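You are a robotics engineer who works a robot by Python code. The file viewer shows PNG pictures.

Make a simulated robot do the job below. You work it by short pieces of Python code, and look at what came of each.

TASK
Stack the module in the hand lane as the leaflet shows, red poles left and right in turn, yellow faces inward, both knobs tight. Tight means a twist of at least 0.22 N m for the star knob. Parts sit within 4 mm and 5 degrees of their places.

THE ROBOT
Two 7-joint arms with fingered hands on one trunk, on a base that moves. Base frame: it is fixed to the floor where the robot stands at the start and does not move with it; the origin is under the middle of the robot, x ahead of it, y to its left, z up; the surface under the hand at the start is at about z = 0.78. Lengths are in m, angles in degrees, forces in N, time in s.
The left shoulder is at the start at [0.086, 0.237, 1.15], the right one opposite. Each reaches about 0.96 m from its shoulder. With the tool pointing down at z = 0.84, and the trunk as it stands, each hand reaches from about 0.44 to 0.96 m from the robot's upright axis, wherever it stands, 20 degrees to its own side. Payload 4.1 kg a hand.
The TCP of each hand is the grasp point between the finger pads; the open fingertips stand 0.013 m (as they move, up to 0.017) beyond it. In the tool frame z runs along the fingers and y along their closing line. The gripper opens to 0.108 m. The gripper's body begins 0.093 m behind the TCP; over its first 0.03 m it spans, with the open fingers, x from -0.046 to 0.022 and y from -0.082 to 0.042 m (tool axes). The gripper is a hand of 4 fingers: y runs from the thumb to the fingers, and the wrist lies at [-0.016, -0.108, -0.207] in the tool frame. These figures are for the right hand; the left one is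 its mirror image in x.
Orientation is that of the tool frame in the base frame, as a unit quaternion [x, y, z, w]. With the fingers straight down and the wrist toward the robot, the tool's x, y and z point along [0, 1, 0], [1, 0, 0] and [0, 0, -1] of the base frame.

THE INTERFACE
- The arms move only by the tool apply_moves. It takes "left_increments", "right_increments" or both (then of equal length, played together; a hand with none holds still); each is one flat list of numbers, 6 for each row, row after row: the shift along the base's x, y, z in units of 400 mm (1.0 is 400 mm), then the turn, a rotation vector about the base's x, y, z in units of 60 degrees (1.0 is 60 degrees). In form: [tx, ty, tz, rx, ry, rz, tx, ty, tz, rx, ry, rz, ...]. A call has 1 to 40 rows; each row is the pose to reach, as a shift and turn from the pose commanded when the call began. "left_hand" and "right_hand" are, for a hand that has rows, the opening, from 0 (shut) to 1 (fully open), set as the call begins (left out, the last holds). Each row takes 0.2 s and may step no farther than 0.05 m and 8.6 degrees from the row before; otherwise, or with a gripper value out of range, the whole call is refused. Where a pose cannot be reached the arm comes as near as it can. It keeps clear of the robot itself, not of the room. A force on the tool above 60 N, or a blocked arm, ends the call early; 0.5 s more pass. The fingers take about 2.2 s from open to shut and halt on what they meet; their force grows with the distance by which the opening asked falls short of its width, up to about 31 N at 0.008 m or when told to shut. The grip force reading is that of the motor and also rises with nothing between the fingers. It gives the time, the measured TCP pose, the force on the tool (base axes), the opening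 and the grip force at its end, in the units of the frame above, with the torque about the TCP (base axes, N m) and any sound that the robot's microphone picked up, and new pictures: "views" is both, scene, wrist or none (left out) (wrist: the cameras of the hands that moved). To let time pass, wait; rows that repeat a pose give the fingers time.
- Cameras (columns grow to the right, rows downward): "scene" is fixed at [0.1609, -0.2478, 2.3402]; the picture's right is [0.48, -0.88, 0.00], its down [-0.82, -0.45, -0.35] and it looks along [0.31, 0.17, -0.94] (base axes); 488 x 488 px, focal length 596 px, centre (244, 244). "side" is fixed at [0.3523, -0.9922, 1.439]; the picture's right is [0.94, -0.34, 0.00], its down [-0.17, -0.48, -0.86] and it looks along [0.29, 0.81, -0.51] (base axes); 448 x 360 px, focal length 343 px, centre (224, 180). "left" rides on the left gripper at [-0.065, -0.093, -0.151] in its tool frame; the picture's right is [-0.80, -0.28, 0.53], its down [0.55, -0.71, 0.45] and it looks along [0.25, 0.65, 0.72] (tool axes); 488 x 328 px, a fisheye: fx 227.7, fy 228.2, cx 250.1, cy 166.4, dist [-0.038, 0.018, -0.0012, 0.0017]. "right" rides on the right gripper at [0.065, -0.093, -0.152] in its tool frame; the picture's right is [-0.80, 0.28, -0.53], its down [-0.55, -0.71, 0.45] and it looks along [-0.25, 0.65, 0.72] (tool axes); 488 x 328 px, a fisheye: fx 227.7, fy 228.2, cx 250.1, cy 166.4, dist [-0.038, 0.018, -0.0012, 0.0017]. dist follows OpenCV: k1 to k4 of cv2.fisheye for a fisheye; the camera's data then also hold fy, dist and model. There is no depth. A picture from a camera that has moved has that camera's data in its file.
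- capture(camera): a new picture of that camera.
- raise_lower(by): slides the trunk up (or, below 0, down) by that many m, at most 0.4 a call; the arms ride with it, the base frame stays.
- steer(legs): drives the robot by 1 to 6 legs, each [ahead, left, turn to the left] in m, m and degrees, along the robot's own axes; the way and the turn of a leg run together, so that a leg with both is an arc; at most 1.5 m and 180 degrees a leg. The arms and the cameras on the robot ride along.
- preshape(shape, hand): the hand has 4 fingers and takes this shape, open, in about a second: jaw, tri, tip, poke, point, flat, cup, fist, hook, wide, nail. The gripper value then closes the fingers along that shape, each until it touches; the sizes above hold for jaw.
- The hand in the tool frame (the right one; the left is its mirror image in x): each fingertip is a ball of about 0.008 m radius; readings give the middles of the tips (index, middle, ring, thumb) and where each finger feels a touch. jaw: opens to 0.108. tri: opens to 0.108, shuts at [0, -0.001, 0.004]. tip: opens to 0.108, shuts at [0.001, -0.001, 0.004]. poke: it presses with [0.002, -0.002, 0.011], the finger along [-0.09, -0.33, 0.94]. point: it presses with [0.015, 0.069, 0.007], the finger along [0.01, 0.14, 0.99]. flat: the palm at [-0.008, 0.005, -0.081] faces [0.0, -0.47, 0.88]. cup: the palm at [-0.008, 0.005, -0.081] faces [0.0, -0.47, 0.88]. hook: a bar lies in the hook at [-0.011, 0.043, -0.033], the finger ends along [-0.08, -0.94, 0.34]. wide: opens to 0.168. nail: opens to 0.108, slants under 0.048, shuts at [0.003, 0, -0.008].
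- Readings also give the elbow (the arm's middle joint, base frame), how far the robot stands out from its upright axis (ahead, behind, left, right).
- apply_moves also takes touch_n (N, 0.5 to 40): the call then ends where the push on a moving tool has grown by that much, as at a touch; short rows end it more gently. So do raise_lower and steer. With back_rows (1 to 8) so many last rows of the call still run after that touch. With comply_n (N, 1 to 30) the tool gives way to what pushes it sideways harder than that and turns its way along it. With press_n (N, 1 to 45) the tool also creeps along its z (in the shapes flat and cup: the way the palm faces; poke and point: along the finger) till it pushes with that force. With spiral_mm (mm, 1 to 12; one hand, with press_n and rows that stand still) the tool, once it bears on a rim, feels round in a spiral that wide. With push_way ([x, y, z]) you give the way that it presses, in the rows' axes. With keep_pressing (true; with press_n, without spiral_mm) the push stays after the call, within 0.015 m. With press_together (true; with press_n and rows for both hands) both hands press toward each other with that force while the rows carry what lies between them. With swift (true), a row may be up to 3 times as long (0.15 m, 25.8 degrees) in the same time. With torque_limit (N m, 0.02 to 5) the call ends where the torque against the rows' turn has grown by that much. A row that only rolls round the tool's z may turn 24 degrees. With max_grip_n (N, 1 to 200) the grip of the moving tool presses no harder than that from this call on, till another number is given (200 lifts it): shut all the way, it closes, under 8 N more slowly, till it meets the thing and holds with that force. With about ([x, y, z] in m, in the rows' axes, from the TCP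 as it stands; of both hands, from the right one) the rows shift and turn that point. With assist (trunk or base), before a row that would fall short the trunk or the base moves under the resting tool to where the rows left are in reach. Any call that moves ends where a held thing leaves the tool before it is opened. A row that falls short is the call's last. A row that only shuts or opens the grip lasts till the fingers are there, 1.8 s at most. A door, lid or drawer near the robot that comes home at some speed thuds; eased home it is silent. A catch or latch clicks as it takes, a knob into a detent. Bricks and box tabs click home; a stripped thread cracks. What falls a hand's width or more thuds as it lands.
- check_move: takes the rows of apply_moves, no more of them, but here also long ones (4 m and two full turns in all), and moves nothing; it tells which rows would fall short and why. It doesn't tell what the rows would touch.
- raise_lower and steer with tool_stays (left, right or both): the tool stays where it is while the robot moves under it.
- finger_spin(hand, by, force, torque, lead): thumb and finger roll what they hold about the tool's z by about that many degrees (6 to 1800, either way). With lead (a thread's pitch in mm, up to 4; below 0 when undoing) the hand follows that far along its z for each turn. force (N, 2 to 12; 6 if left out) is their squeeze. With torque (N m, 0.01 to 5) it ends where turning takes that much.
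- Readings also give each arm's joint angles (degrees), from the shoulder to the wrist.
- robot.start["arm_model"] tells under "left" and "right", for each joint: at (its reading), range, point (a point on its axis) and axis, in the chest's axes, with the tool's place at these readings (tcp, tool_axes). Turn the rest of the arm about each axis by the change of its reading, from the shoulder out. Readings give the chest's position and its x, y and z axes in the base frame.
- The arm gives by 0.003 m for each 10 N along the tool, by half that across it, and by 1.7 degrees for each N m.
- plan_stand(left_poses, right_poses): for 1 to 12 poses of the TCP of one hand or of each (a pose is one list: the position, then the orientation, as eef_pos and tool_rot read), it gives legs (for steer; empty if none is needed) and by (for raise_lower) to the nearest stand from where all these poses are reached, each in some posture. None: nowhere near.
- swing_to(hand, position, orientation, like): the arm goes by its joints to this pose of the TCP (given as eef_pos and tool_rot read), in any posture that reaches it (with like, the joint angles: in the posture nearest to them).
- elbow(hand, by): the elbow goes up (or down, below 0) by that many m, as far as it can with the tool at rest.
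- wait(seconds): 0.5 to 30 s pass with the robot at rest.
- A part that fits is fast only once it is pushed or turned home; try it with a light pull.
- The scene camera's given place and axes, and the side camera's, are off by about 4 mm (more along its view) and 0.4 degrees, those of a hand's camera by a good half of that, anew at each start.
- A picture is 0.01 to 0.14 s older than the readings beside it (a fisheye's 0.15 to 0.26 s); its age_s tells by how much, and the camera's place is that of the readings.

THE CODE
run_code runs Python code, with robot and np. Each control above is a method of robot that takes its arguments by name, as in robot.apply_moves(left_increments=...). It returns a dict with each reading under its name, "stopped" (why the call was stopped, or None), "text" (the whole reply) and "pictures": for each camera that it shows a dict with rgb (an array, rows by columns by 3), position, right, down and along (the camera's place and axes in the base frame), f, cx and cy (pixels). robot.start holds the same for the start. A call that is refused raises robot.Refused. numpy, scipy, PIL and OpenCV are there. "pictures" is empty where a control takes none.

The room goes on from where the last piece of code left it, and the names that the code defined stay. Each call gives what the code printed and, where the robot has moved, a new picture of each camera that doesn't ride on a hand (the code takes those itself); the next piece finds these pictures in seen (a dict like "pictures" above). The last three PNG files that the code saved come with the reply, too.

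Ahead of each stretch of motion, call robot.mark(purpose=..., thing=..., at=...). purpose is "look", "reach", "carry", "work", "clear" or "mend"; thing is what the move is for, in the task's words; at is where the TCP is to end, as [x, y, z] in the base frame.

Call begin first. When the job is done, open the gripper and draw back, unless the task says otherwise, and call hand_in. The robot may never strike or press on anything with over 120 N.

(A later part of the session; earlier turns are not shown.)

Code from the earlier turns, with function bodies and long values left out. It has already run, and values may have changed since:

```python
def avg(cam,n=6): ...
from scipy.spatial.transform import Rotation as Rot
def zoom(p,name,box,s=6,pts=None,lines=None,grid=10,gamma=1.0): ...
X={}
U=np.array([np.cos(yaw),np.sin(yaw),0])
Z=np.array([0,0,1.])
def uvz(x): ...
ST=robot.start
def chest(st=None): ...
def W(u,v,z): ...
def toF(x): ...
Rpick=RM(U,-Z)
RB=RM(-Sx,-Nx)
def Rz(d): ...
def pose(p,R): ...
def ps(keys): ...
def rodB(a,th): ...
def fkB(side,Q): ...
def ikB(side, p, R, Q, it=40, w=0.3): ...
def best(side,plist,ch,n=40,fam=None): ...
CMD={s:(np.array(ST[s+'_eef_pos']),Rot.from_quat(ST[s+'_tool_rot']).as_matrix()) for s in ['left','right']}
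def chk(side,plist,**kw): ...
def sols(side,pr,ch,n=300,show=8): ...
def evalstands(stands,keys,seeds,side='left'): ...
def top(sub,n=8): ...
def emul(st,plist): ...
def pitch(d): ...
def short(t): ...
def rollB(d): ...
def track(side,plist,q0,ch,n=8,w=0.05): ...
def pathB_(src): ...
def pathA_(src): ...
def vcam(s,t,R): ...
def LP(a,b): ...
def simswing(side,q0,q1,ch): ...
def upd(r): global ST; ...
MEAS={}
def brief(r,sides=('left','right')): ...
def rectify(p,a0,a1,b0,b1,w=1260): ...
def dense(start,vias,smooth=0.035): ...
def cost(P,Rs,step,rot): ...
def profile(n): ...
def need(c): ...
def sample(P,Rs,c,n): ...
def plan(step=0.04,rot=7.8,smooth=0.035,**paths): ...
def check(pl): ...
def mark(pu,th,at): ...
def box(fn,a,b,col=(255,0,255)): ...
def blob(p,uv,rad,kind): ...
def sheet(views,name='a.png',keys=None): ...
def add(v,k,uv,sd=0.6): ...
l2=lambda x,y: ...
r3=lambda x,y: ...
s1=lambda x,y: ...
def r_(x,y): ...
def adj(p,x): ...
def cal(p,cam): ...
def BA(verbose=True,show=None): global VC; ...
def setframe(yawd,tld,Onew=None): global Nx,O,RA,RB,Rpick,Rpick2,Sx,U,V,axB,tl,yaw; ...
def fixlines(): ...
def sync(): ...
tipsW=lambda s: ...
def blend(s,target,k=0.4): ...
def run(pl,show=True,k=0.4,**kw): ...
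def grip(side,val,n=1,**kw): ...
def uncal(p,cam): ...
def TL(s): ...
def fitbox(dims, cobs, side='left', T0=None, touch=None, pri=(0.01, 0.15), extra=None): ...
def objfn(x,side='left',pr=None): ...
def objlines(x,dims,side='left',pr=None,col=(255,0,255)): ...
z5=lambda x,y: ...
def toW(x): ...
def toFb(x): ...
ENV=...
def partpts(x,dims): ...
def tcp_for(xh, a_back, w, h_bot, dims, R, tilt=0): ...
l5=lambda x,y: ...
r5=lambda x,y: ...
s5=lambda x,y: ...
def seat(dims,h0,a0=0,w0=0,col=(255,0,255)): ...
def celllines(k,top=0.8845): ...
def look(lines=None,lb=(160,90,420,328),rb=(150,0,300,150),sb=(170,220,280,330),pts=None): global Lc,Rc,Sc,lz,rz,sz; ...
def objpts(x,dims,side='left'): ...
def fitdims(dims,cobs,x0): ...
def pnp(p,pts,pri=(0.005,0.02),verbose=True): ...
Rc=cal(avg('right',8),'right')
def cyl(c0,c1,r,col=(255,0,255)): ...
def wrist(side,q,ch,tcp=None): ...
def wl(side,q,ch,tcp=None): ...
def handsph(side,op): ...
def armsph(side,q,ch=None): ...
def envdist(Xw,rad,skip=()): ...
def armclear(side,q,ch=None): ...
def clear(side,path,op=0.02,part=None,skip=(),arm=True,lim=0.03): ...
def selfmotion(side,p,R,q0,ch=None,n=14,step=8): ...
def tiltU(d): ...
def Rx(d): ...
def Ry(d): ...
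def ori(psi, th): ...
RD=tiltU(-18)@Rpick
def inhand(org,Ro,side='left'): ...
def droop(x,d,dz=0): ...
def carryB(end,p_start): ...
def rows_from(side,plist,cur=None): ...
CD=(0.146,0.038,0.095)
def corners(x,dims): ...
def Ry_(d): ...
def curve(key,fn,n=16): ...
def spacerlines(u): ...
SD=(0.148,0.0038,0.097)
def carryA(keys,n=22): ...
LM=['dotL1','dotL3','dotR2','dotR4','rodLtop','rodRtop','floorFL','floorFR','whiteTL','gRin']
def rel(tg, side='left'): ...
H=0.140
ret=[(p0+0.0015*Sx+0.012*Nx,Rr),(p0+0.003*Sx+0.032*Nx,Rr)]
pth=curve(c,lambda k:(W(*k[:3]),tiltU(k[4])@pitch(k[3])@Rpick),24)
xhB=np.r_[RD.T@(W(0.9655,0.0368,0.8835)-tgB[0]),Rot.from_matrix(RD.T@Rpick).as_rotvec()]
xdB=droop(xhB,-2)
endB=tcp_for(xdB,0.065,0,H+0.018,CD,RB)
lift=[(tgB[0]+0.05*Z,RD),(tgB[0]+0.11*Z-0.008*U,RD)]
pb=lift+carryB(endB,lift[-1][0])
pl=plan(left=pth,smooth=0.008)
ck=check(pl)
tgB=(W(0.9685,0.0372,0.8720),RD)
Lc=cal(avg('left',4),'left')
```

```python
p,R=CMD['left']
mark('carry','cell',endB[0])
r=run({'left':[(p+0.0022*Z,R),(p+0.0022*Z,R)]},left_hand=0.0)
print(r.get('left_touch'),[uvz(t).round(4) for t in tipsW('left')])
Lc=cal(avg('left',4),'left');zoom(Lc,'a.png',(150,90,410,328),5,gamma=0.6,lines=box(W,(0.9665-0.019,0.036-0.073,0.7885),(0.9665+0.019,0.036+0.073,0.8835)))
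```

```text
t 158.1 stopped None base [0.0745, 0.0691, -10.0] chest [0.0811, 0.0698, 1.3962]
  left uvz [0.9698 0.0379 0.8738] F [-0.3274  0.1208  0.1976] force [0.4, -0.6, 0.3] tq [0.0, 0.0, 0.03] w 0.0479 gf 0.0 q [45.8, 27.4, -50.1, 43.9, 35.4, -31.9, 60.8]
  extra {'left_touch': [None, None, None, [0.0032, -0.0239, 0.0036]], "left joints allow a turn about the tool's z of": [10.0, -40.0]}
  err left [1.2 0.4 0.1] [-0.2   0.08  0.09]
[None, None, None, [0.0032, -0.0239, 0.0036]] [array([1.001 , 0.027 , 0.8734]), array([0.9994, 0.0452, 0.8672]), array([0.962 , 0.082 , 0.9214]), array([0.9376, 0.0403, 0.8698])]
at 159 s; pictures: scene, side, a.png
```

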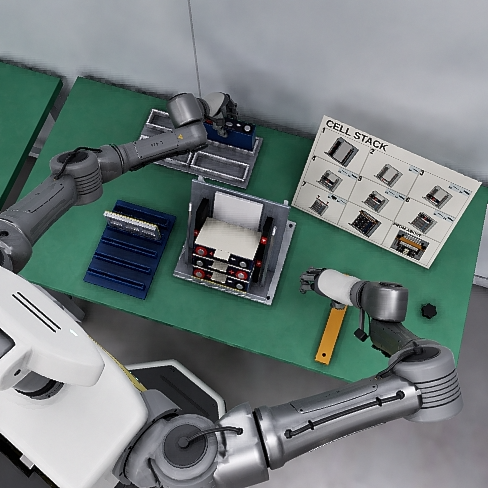

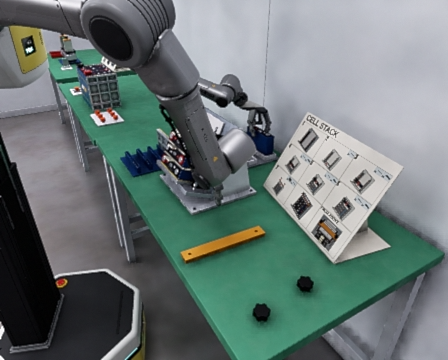

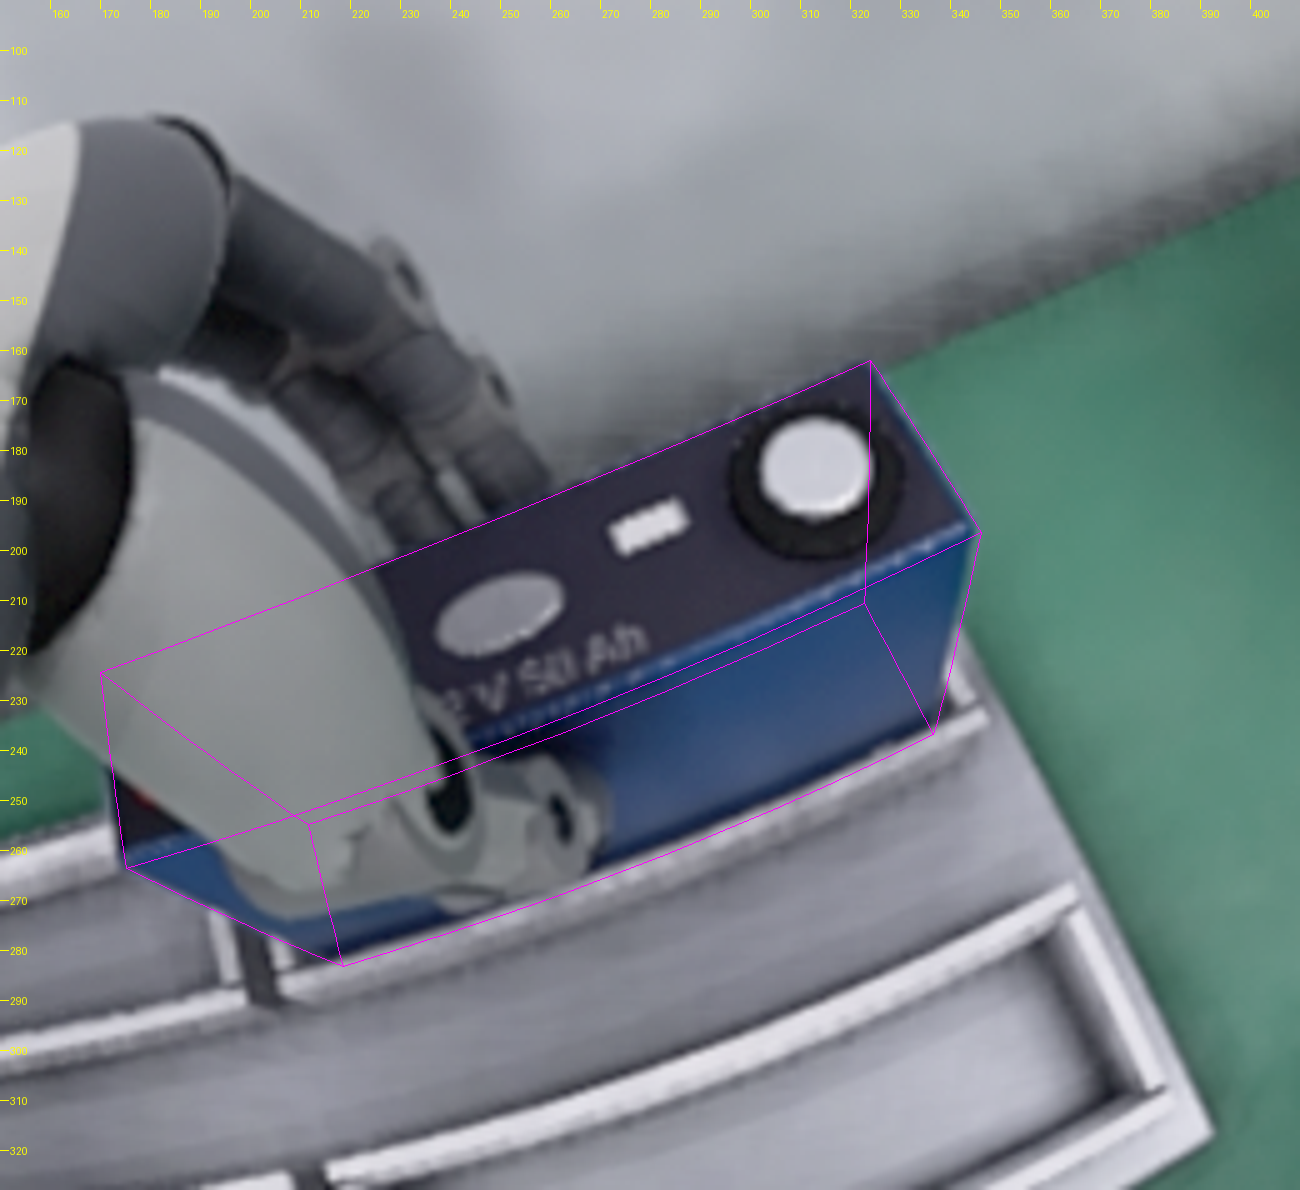

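```python
r=upd(robot.wait(seconds=0.5));brief(r,['left']);print([uvz(t).round(4) for t in tipsW('left')])
Lc=cal(avg('left',4),'left')
xhB=inhand(W(0.9672,0.0362,0.8838),Rpick);print(xhB)
zoom(Lc,'a.png',(150,90,410,328),5,gamma=0.6,lines=objlines(xhB,CD))
ENV.pop('B',None)
xdB=droop(xhB,-2)
endB=tcp_for(xdB,0.066,0,H+0.018,CD,RB);print(toF(endB[0]),uvz(endB[0]))
p0=MEAS['left'][0]
lift=[(p0+0.05*Z,RD),(p0+0.11*Z-0.008*U,RD)]
pb=lift+carryB(endB,lift[-1][0])
print(clear('left',pb,op=0.038,part=(xdB,CD),skip=('tray','table'),lim=0.04))
pl=plan(left=pb,step=0.034,rot=7,smooth=0.008);print(len(pl['left']),check(pl))
```

```text
t 159.1 stopped None base [0.0745, 0.0692, -10.0] chest [0.0815, 0.0696, 1.3962]
  left uvz [0.9692 0.038  0.8726] F [-0.3274  0.1209  0.1963] force [1.7, -0.4, -0.1] tq [0.0, -0.08, -0.03] w 0.033 gf 30.6 q [45.8, 27.4, -50.1, 43.8, 35.4, -31.8, 60.7]
  extra {'left_mean force': [2.1, 0.23, 0.05], 'left_touch': [[-0.0101, 0.015, 0.0046], [0.0087, 0.0152, 0.0044], None, [0.0019, -0.0238, 0.0032]], 'right_mean force': [-0.16, 0.05, -0.1]}
[array([0.9886, 0.0281, 0.8714]), array([0.9881, 0.0449, 0.866 ]), array([0.9614, 0.0829, 0.9231]), array([0.9393, 0.0389, 0.869 ])]
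[-0.0052 -0.002  -0.0101 -0.0004  0.3181  0.002 ]
[ 0.1497 -0.0018  0.1754] [ 0.527  -0.0847  1.053 ]
{'hand-wall': (37.1, 0.03), 'hand-stack': (34.3, 1.0), 'hand-tab3': (12.5, 1.0), 'part-gL': (22.6, 1.0), 'part-gR': (22.6, 1.0), 'part-rodL': (31.2, 1.0), 'part-rodR': (31.2, 1.0), 'part-stack': (18.8, 1.0), 'part-tab3': (18.8, 1.0), 'q_end': [93.0, 13.0, -109.0, 121.0, 70.0, -90.0, -13.0], 'minmargin': 18}
39 every row is in reach
at 159 s; pictures: scene, side, a.png
```

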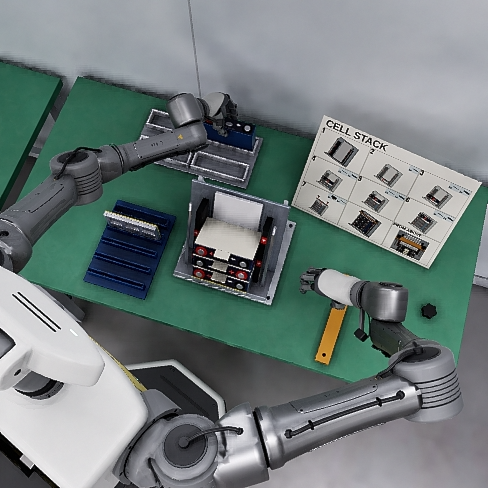

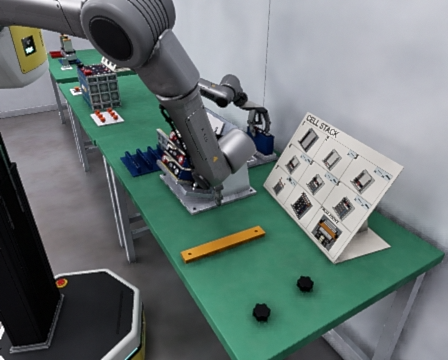

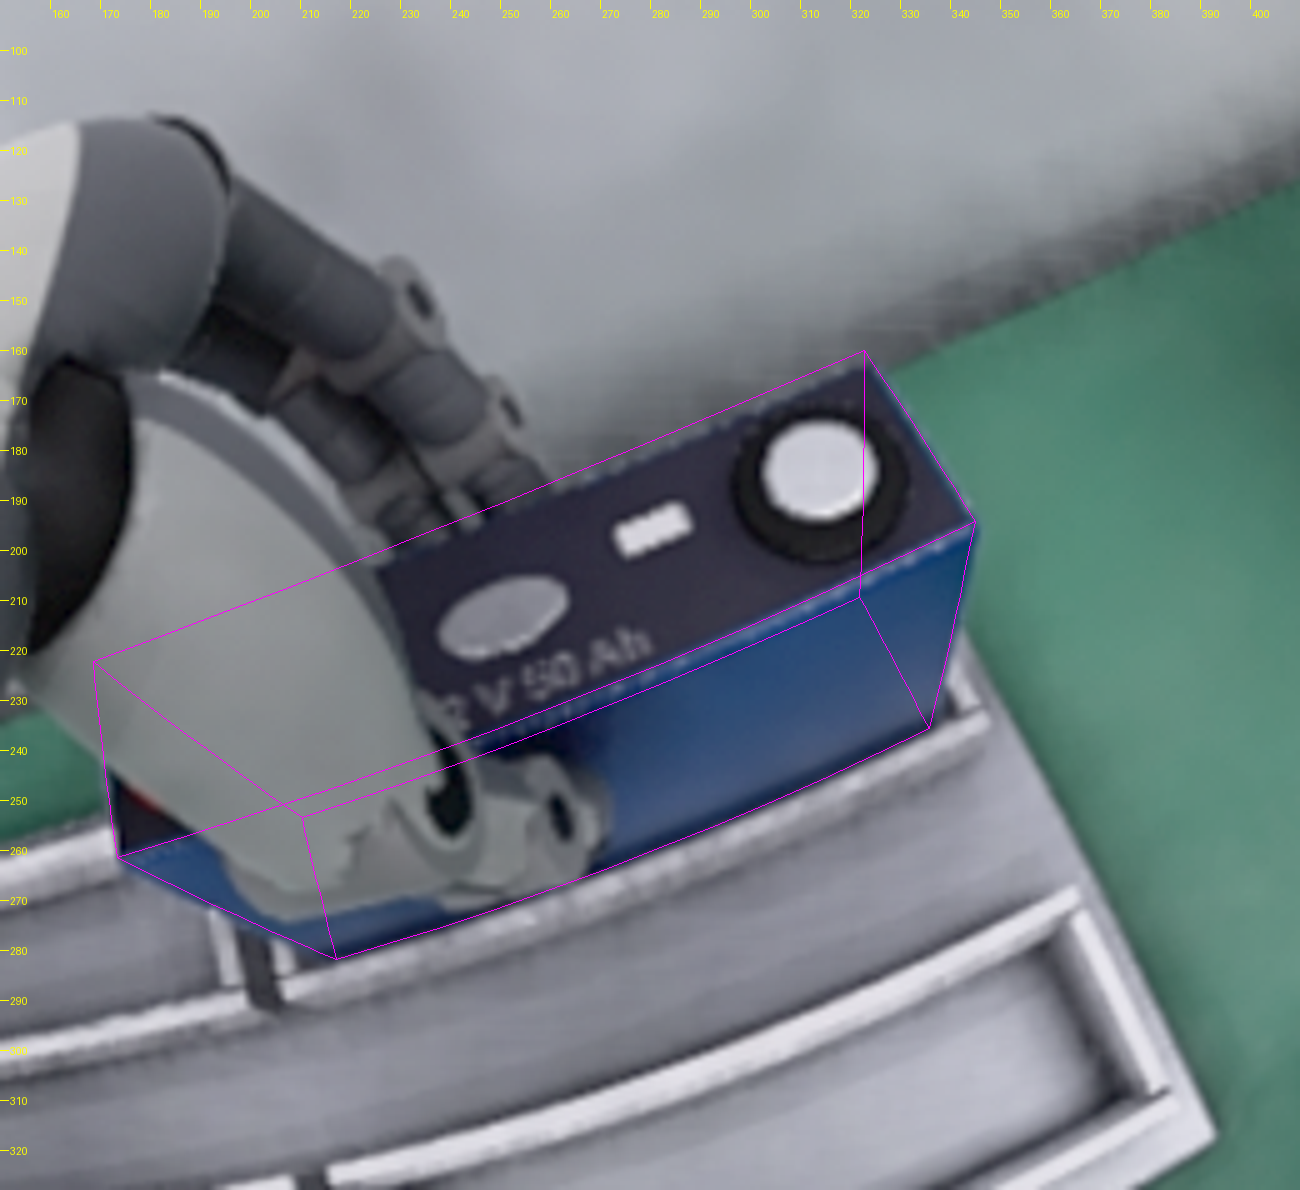

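```python
mark('carry','cell',endB[0])
r=run(pl)
print(r.get('left_touch'),r['left_fingertips'])
look(lines=objlines(xdB,CD)+seat(SD,0.136,col=(0,255,255)),pts=np.array([X[k] for k in LM]),lb=(150,70,430,328),rb=(210,0,360,150),sb=(170,200,280,310))
```

```text
t 167.4 stopped None base [0.0745, 0.0692, -10.0] chest [0.082, 0.0671, 1.3985]
  left uvz [ 0.5265 -0.0862  1.0503] F [ 0.1491 -0.0033  0.1727] force [-0.3, 0.0, -11.0] tq [-0.03, 0.43, 0.03] w 0.0228 gf 30.9 q [84.7, 14.7, -103.1, 121.1, 66.7, -99.3, -16.4]
  extra {'left_touch': [[-0.0091, 0.015, 0.0047], [0.0091, 0.0162, 0.005], None, [0.0018, -0.0239, 0.0033]], "left joints allow a turn about the tool's z of": [100.0, -80.0]}
  err left [-0.2 -1.6 -2.7] [ 0.13  1.   -0.09]
[[-0.0091, 0.015, 0.0047], [0.0091, 0.0162, 0.005], None, [0.0018, -0.0239, 0.0033]] [[-0.0086, 0.0186, 0.0049], [0.0096, 0.0199, 0.006], [0.028, -0.0035, -0.0718], [0.002, -0.0292, 0.0031]]
at 167 s; pictures: scene, side, a.png, b.png, c.png
```

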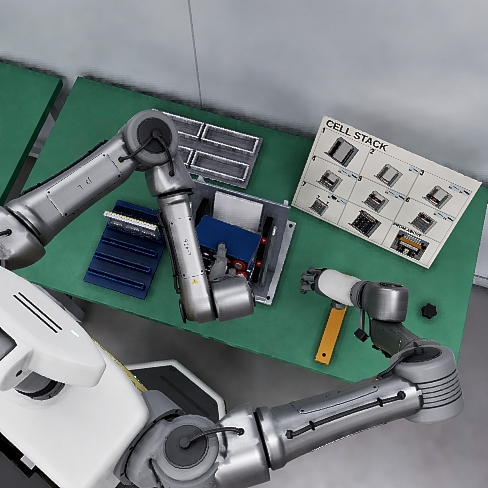

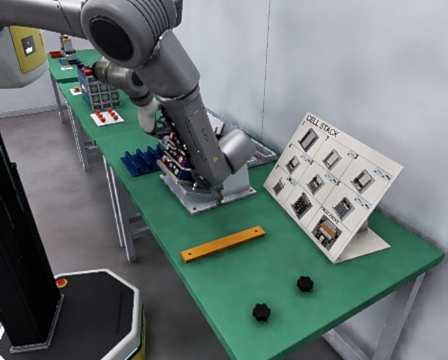

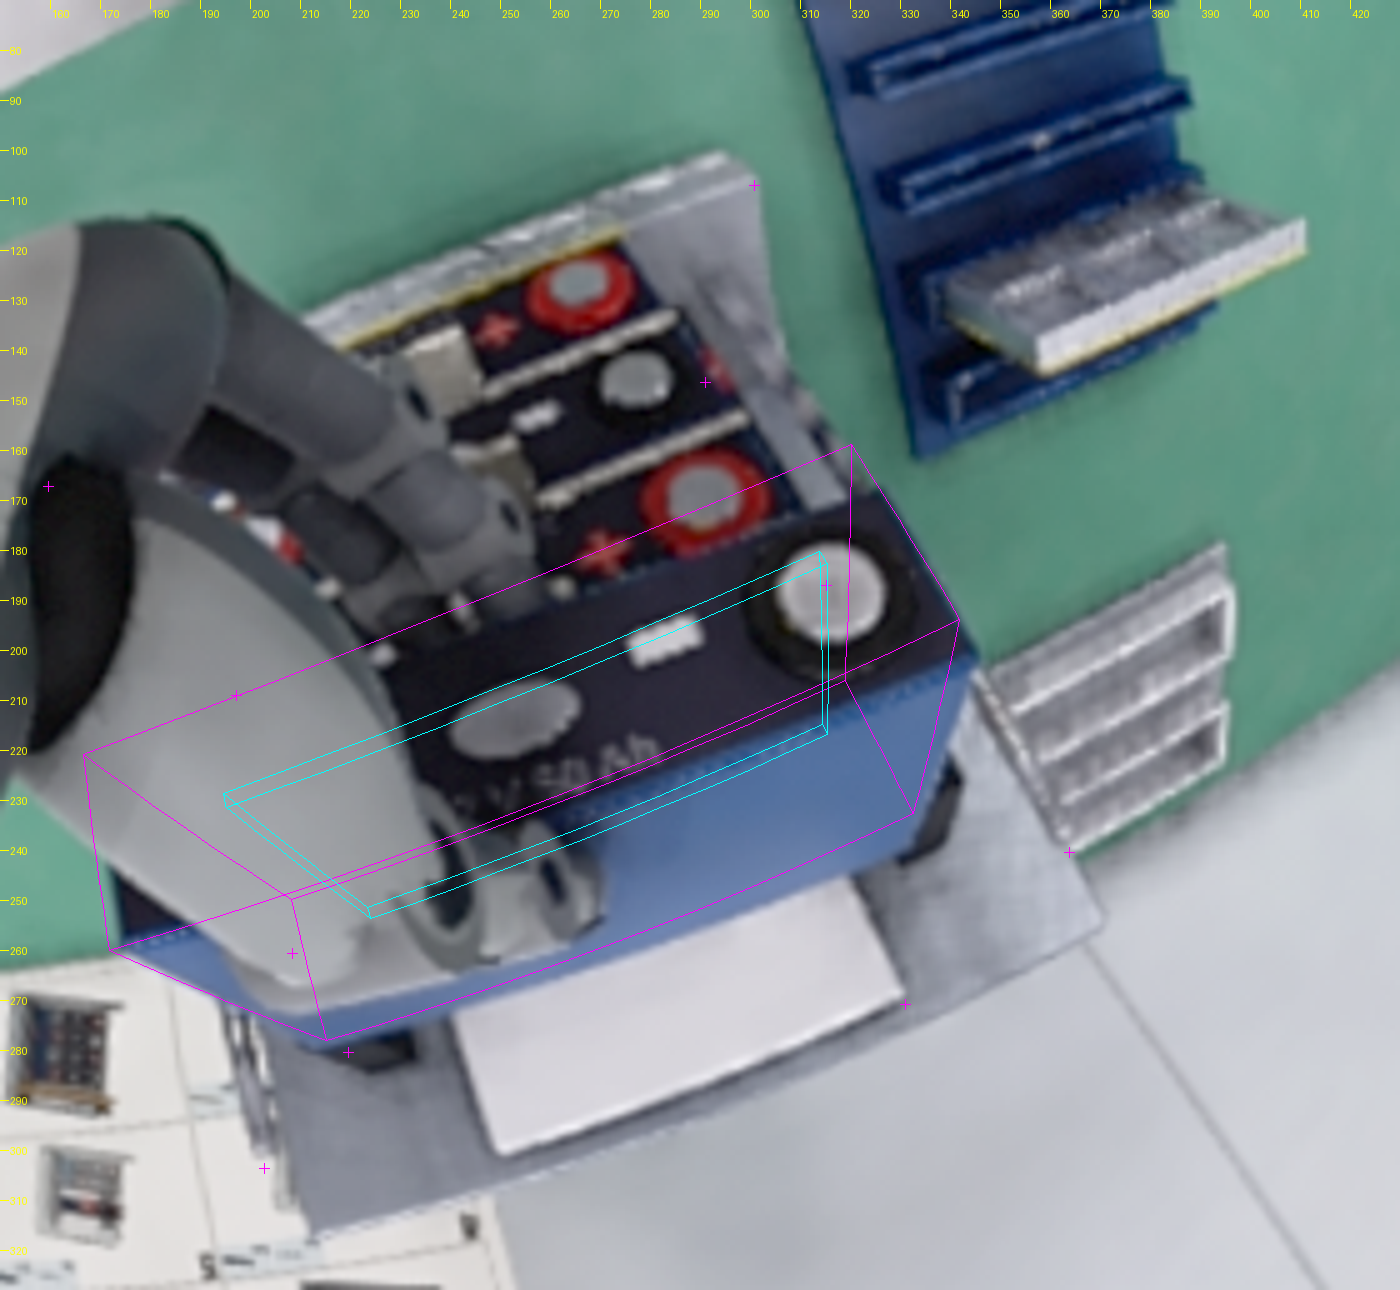

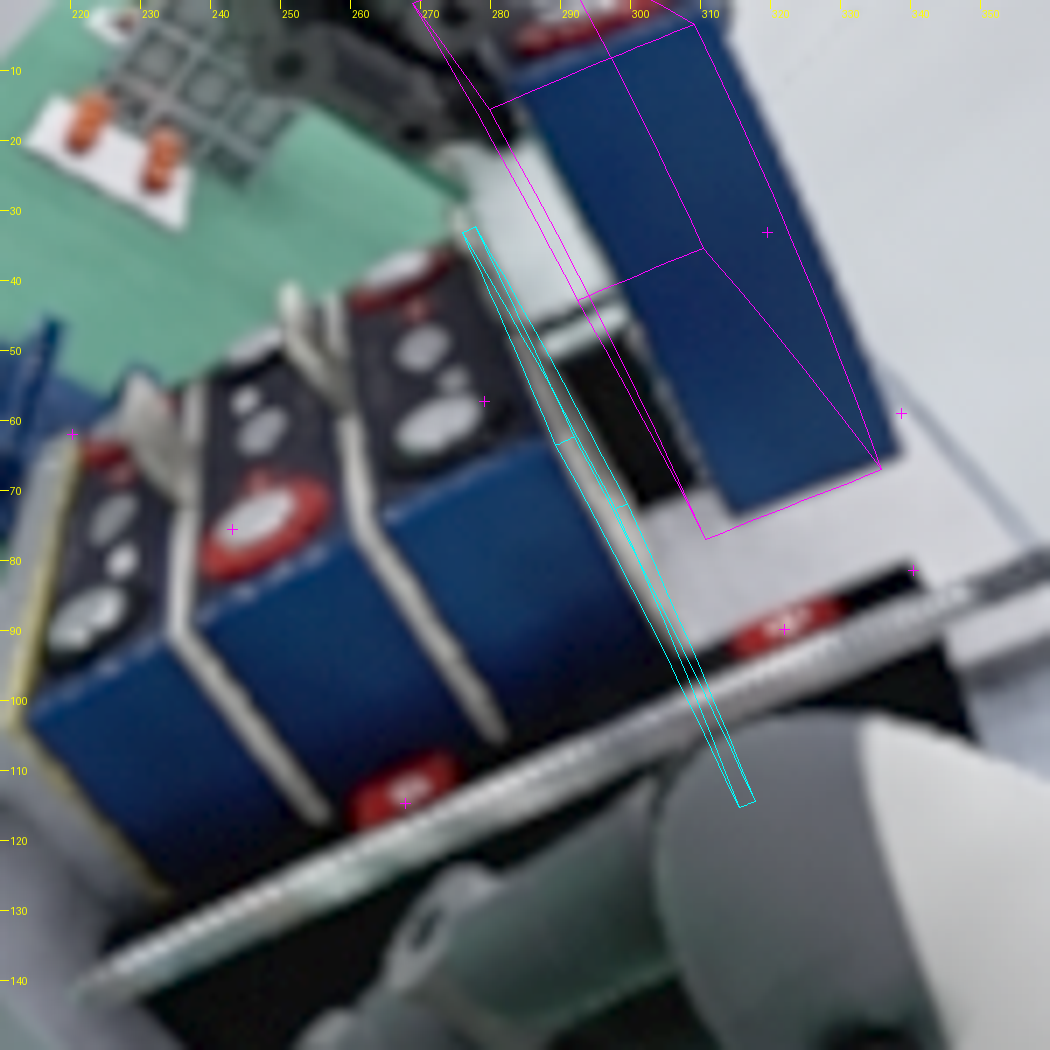

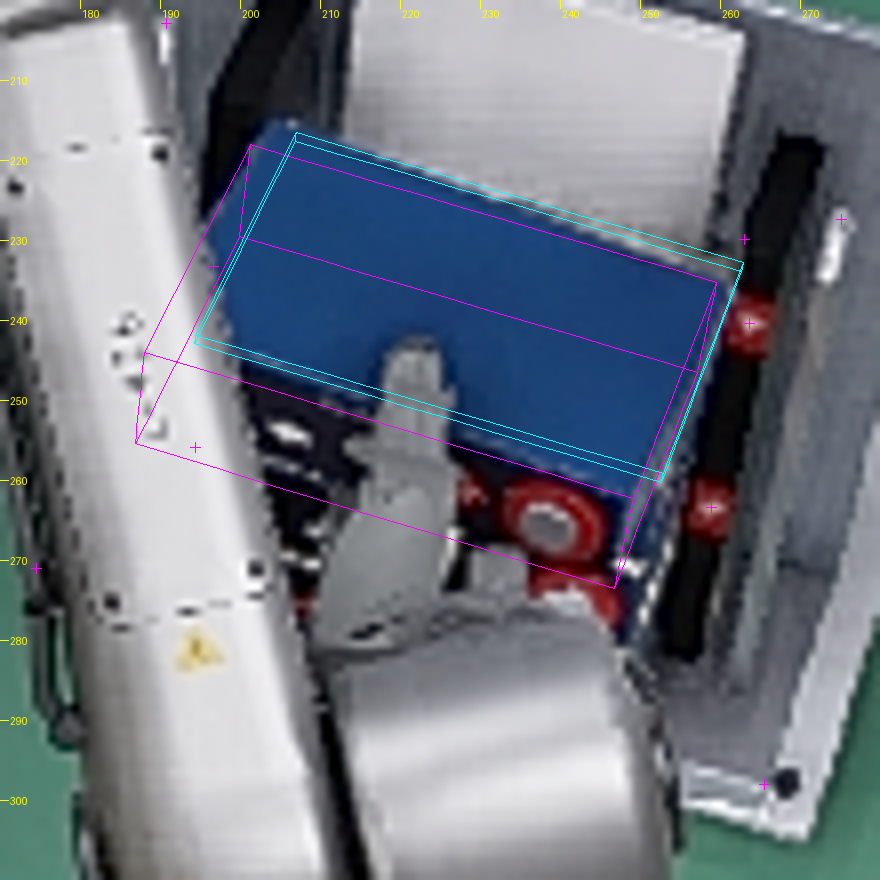

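```python
Lp=pnp(Lc,[(X['whiteTL'],lz(904,994)),(X['whiteTR'],lz(502,1156)),(X['floorFL'],lz(757,178)),(X['rodRtop'],lz(262,1158)),(X['backTR'],lz(310,1245)),(X['E1fr'],lz(1040,378))][:5])
Rp=pnp(Rc,[(X['dotR4'],rz(785,624)),(X['dotR2'],rz(408,790)),(X['gRin'],rz(908,563))],pri=(0.002,0.005))
co=[(Lp,(-1,1,0),*lz(868,490)),(Lp,(-1,-1,0),*lz(979,658)),(Lp,(-1,-1,1),*lz(912,848)),(Lp,(1,-1,0),*lz(118,950)),(Lp,(1,-1,1),*lz(316,1050)),
 (Rp,(1,1,1),*rz(731,517)),(Rp,(1,-1,1),*rz(903,456)),(Rp,(1,1,0),*rz(505,80)),
 (Sc,(-1,-1,1),*sz(275,118))]
xh=fitbox(CD,co,T0=xdB)
for p in objpts(xh,CD): print((toF(p)*1000).round(1))
zoom(Lp,'a.png',(150,70,430,328),5,gamma=0.6,lines=objlines(xh,CD),pts=np.array([X[k] for k in LM+['whiteTR','backTR']]))
zoom(Rp,'b.png',(210,0,360,150),7,gamma=0.6,lines=objlines(xh,CD))
zoom(Sc,'c.png',(170,200,280,310),8,gamma=0.6,lines=objlines(xh,CD))
```

```text
cam shift (a,w,h) mm [-0.8 -1.5  1.4] rot deg [ 0.17 -0.2   0.18] res [ 0.1  0.3  0.4  0.  -0.2 -0.1  0.1 -0.1 -0.3 -0.2]
cam shift (a,w,h) mm [ 0.2 -2.  -0.3] rot deg [ 0.08 -0.05 -0.12] res [-0.2 -0.4 -0.3  0.5  0.5  0. ]
in hand mm [-5.4 -7.3 -6.7] deg [-1.3  21.53  1.38] sd [0.3 0.3 0.5] [0.25 0.29 0.19] res [ 4.1 -3.6  0.9 -0.3 -2.   0.1 -1.5  1.1 -2.   0.8 -0.2  2.6  1.3  0.2  0.8  2.2 -0.1 -0.4]
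[153.   72.1 200.7]
[ 58.2  66.7 199.9]
[153.3  73.  162.7]
[ 58.4  67.7 161.9]
[161.3 -73.6 197.2]
[ 66.4 -79.  196.4]
[161.5 -72.7 159.2]
[ 66.7 -78.1 158.4]
at 167 s; pictures: a.png, b.png, c.png
```

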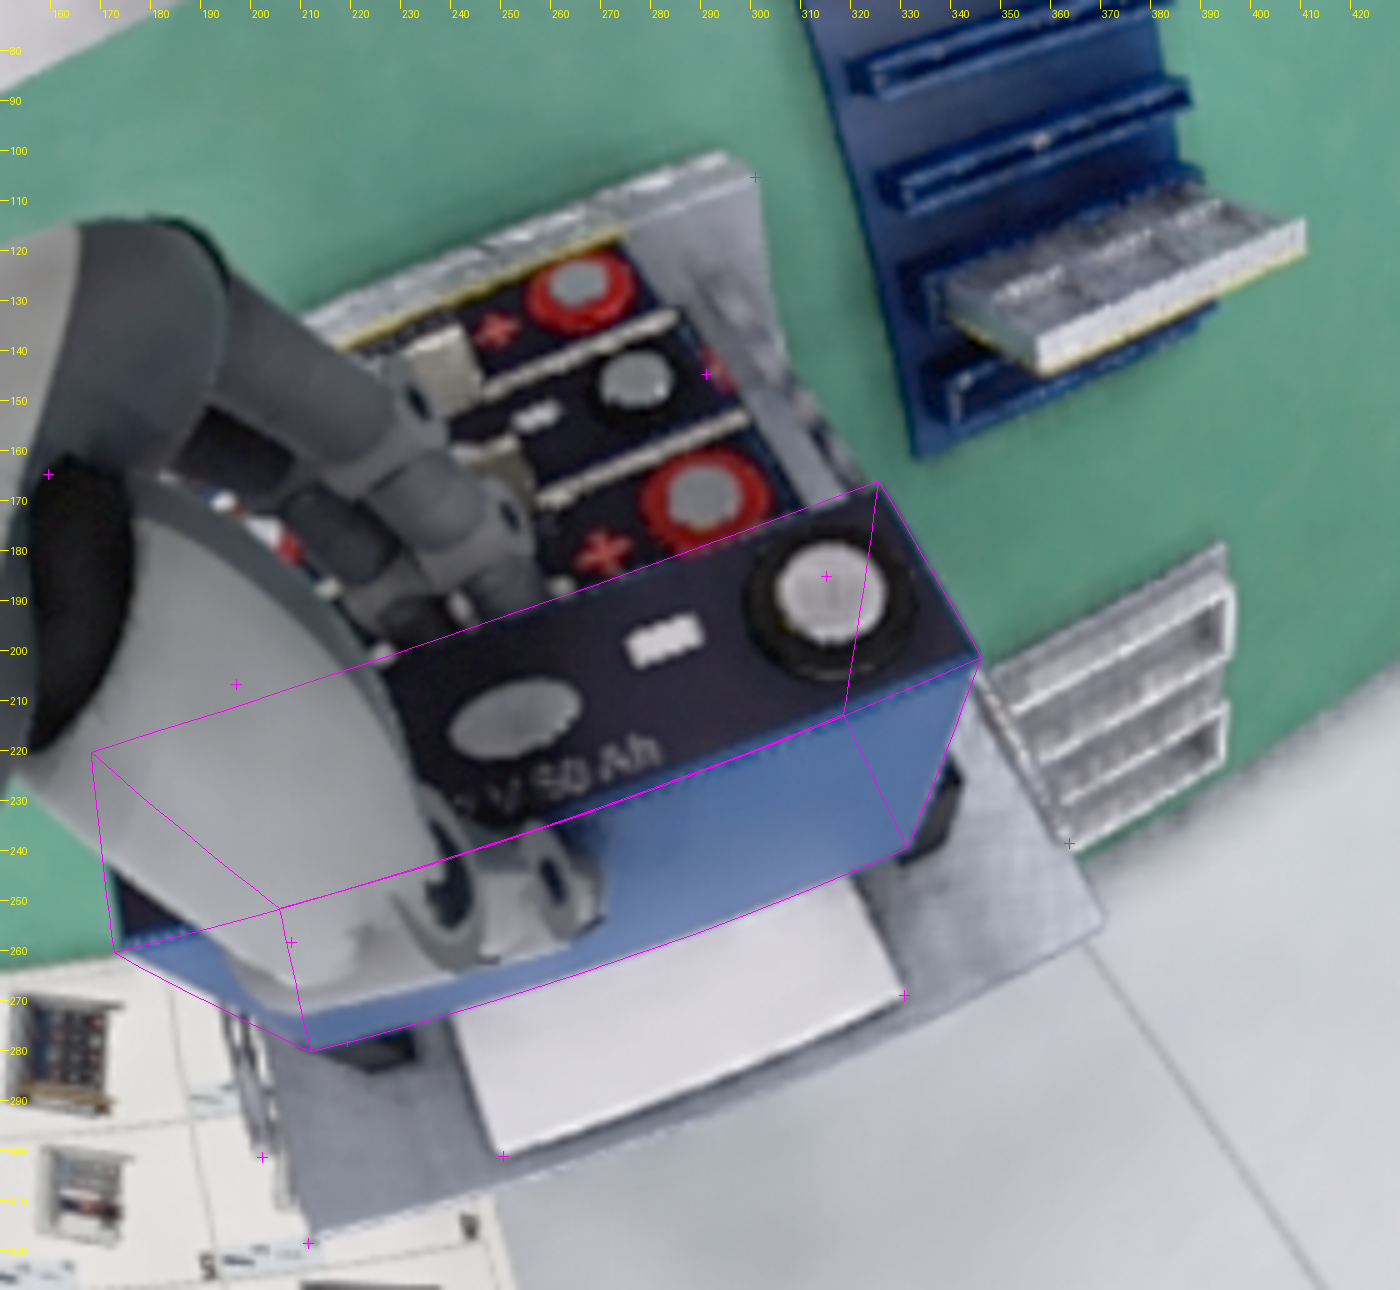

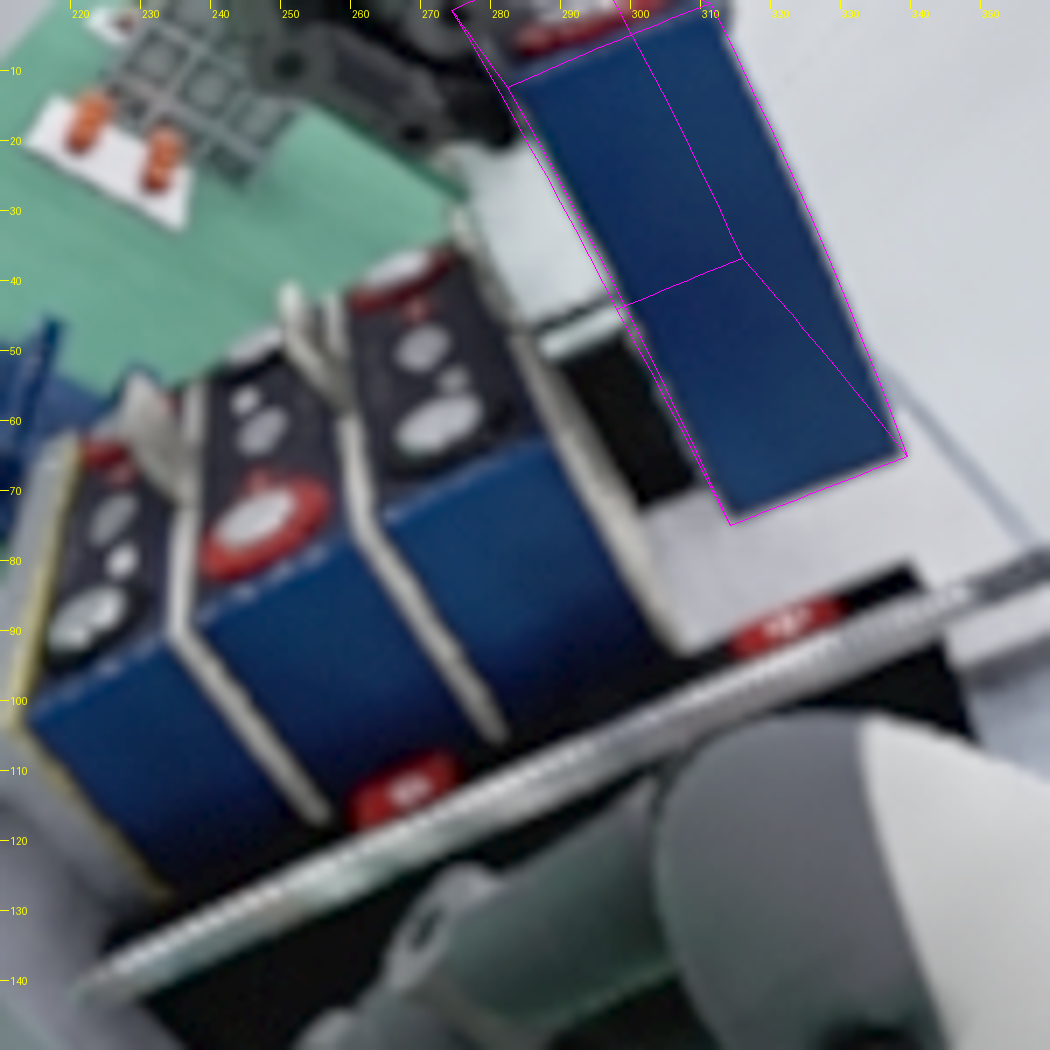

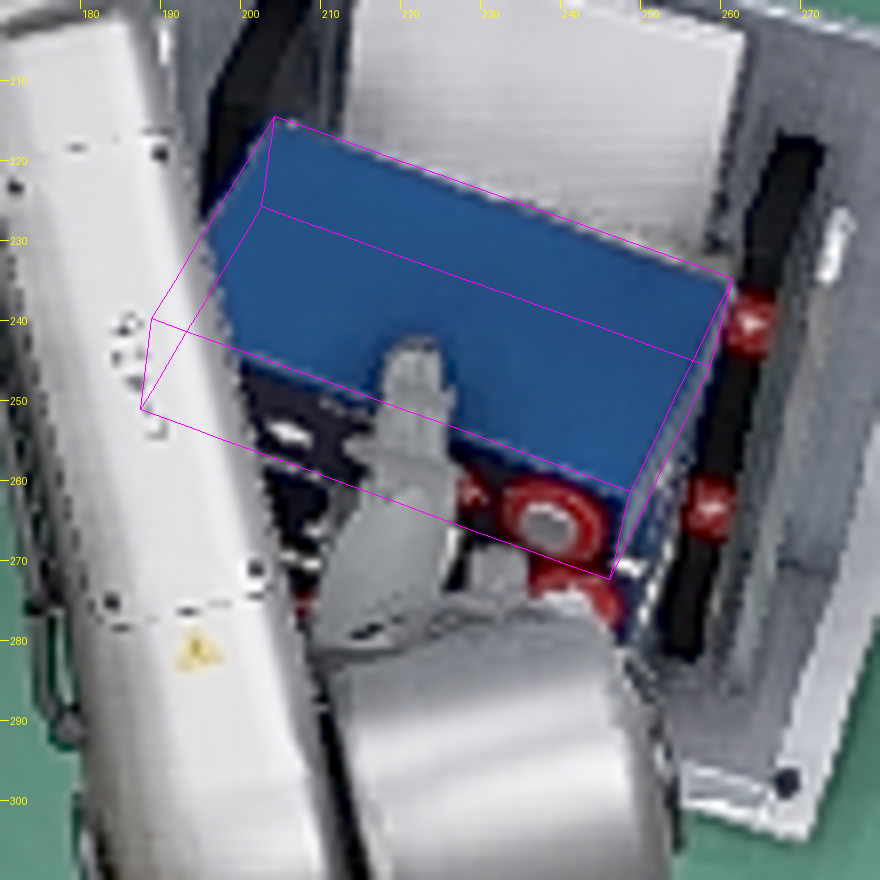

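```python
ab=0.0555
tg=tcp_for(xh,ab,0,H+0.004,CD,RB)
tg2=tcp_for(xh,ab,0,H-0.001,CD,RB)
tp=tg2[0]+np.array(ST['left_fingertips'])@tg2[1].T;print([(toF(t)*1000).round(1) for t in tp])
print(toF(tg[0]),clear('left',[tg,tg2],op=0.038,part=(xh,CD),lim=0.015))
print(chk('left',[rel(tg)]))
```

```text
[array([140.2,   6.7, 132.2]), array([132.5,  -9.8, 131.4]), array([198.7, -55.1, 154. ]), array([139.2,  -2.9, 180.2])]
[ 0.1421 -0.0027  0.156 ] {'hand-tab3': (3.8, 0.75), 'part-gL': (12.5, 1.0), 'part-gR': (12.5, 0.94), 'part-stack': (-1.0, 1.0), 'part-tab3': (-1.0, 1.0), 'q_end': [86.0, 12.0, -108.0, 117.0, 68.0, -94.0, -13.0], 'minmargin': 17}
every row is in reach
left fingertips at the last pose, as now bent (base frame): [[0.524, 0.025, 1.017], [0.534, 0.01, 1.014], [0.494, -0.043, 1.061], [0.547, 0.02, 1.061]]
at 167 s; pictures: scene, side
```

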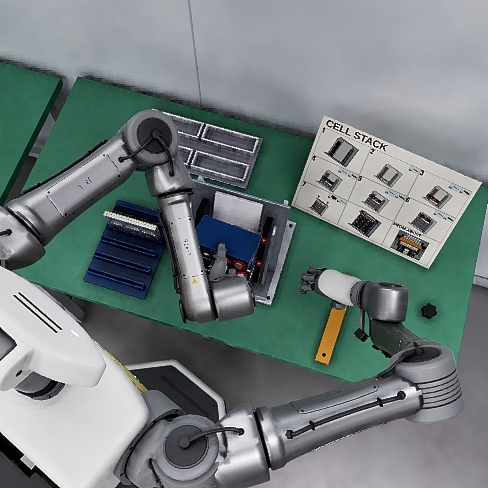

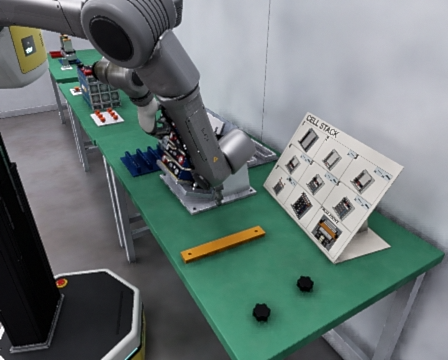

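```python
ab=0.056
tg=tcp_for(xh,ab,0,H+0.003,CD,RB)
mark('carry','cell',tg[0])
r=run(plan(left=[rel(tg)],step=0.008,rot=2),touch_n=5)
print(r.get('left_touch'))
for p in objpts(xh,CD)[[2,3,6,7]]: print((toF(p)*1000).round(1))
look(lines=objlines(xh,CD)+seat(SD,0.136,col=(0,255,255)),pts=np.array([X[k] for k in LM+['whiteTR','backTR']]),lb=(150,70,430,328),rb=(210,0,360,150),sb=(170,200,280,310))
```

```text
t 169.6 stopped None base [0.0745, 0.0691, -10.0] chest [0.0821, 0.0669, 1.3985]
  left uvz [ 0.5252 -0.0827  1.0334] F [0.1432 0.0002 0.1569] force [0.3, 0.2, -11.2] tq [-0.13, 0.41, 0.04] w 0.0231 gf 31.3 q [83.0, 13.2, -104.2, 118.2, 66.5, -99.6, -13.7]
  extra {'left_touch': [[-0.0102, 0.0147, 0.0049], [0.01, 0.0162, 0.0054], None, [0.0019, -0.024, 0.0036]], "left joints allow a turn about the tool's z of": [90.0, -80.0]}
  err left [-0.4  2.   0.4] [0.2  0.18 0.22]
[[-0.0102, 0.0147, 0.0049], [0.01, 0.0162, 0.0054], None, [0.0019, -0.024, 0.0036]]
[151.8  75.9 144.8]
[ 56.8  76.3 145.5]
[151.1 -70.1 144.9]
[ 56.1 -69.7 145.6]
at 170 s; pictures: scene, side, a.png, b.png, c.png
```

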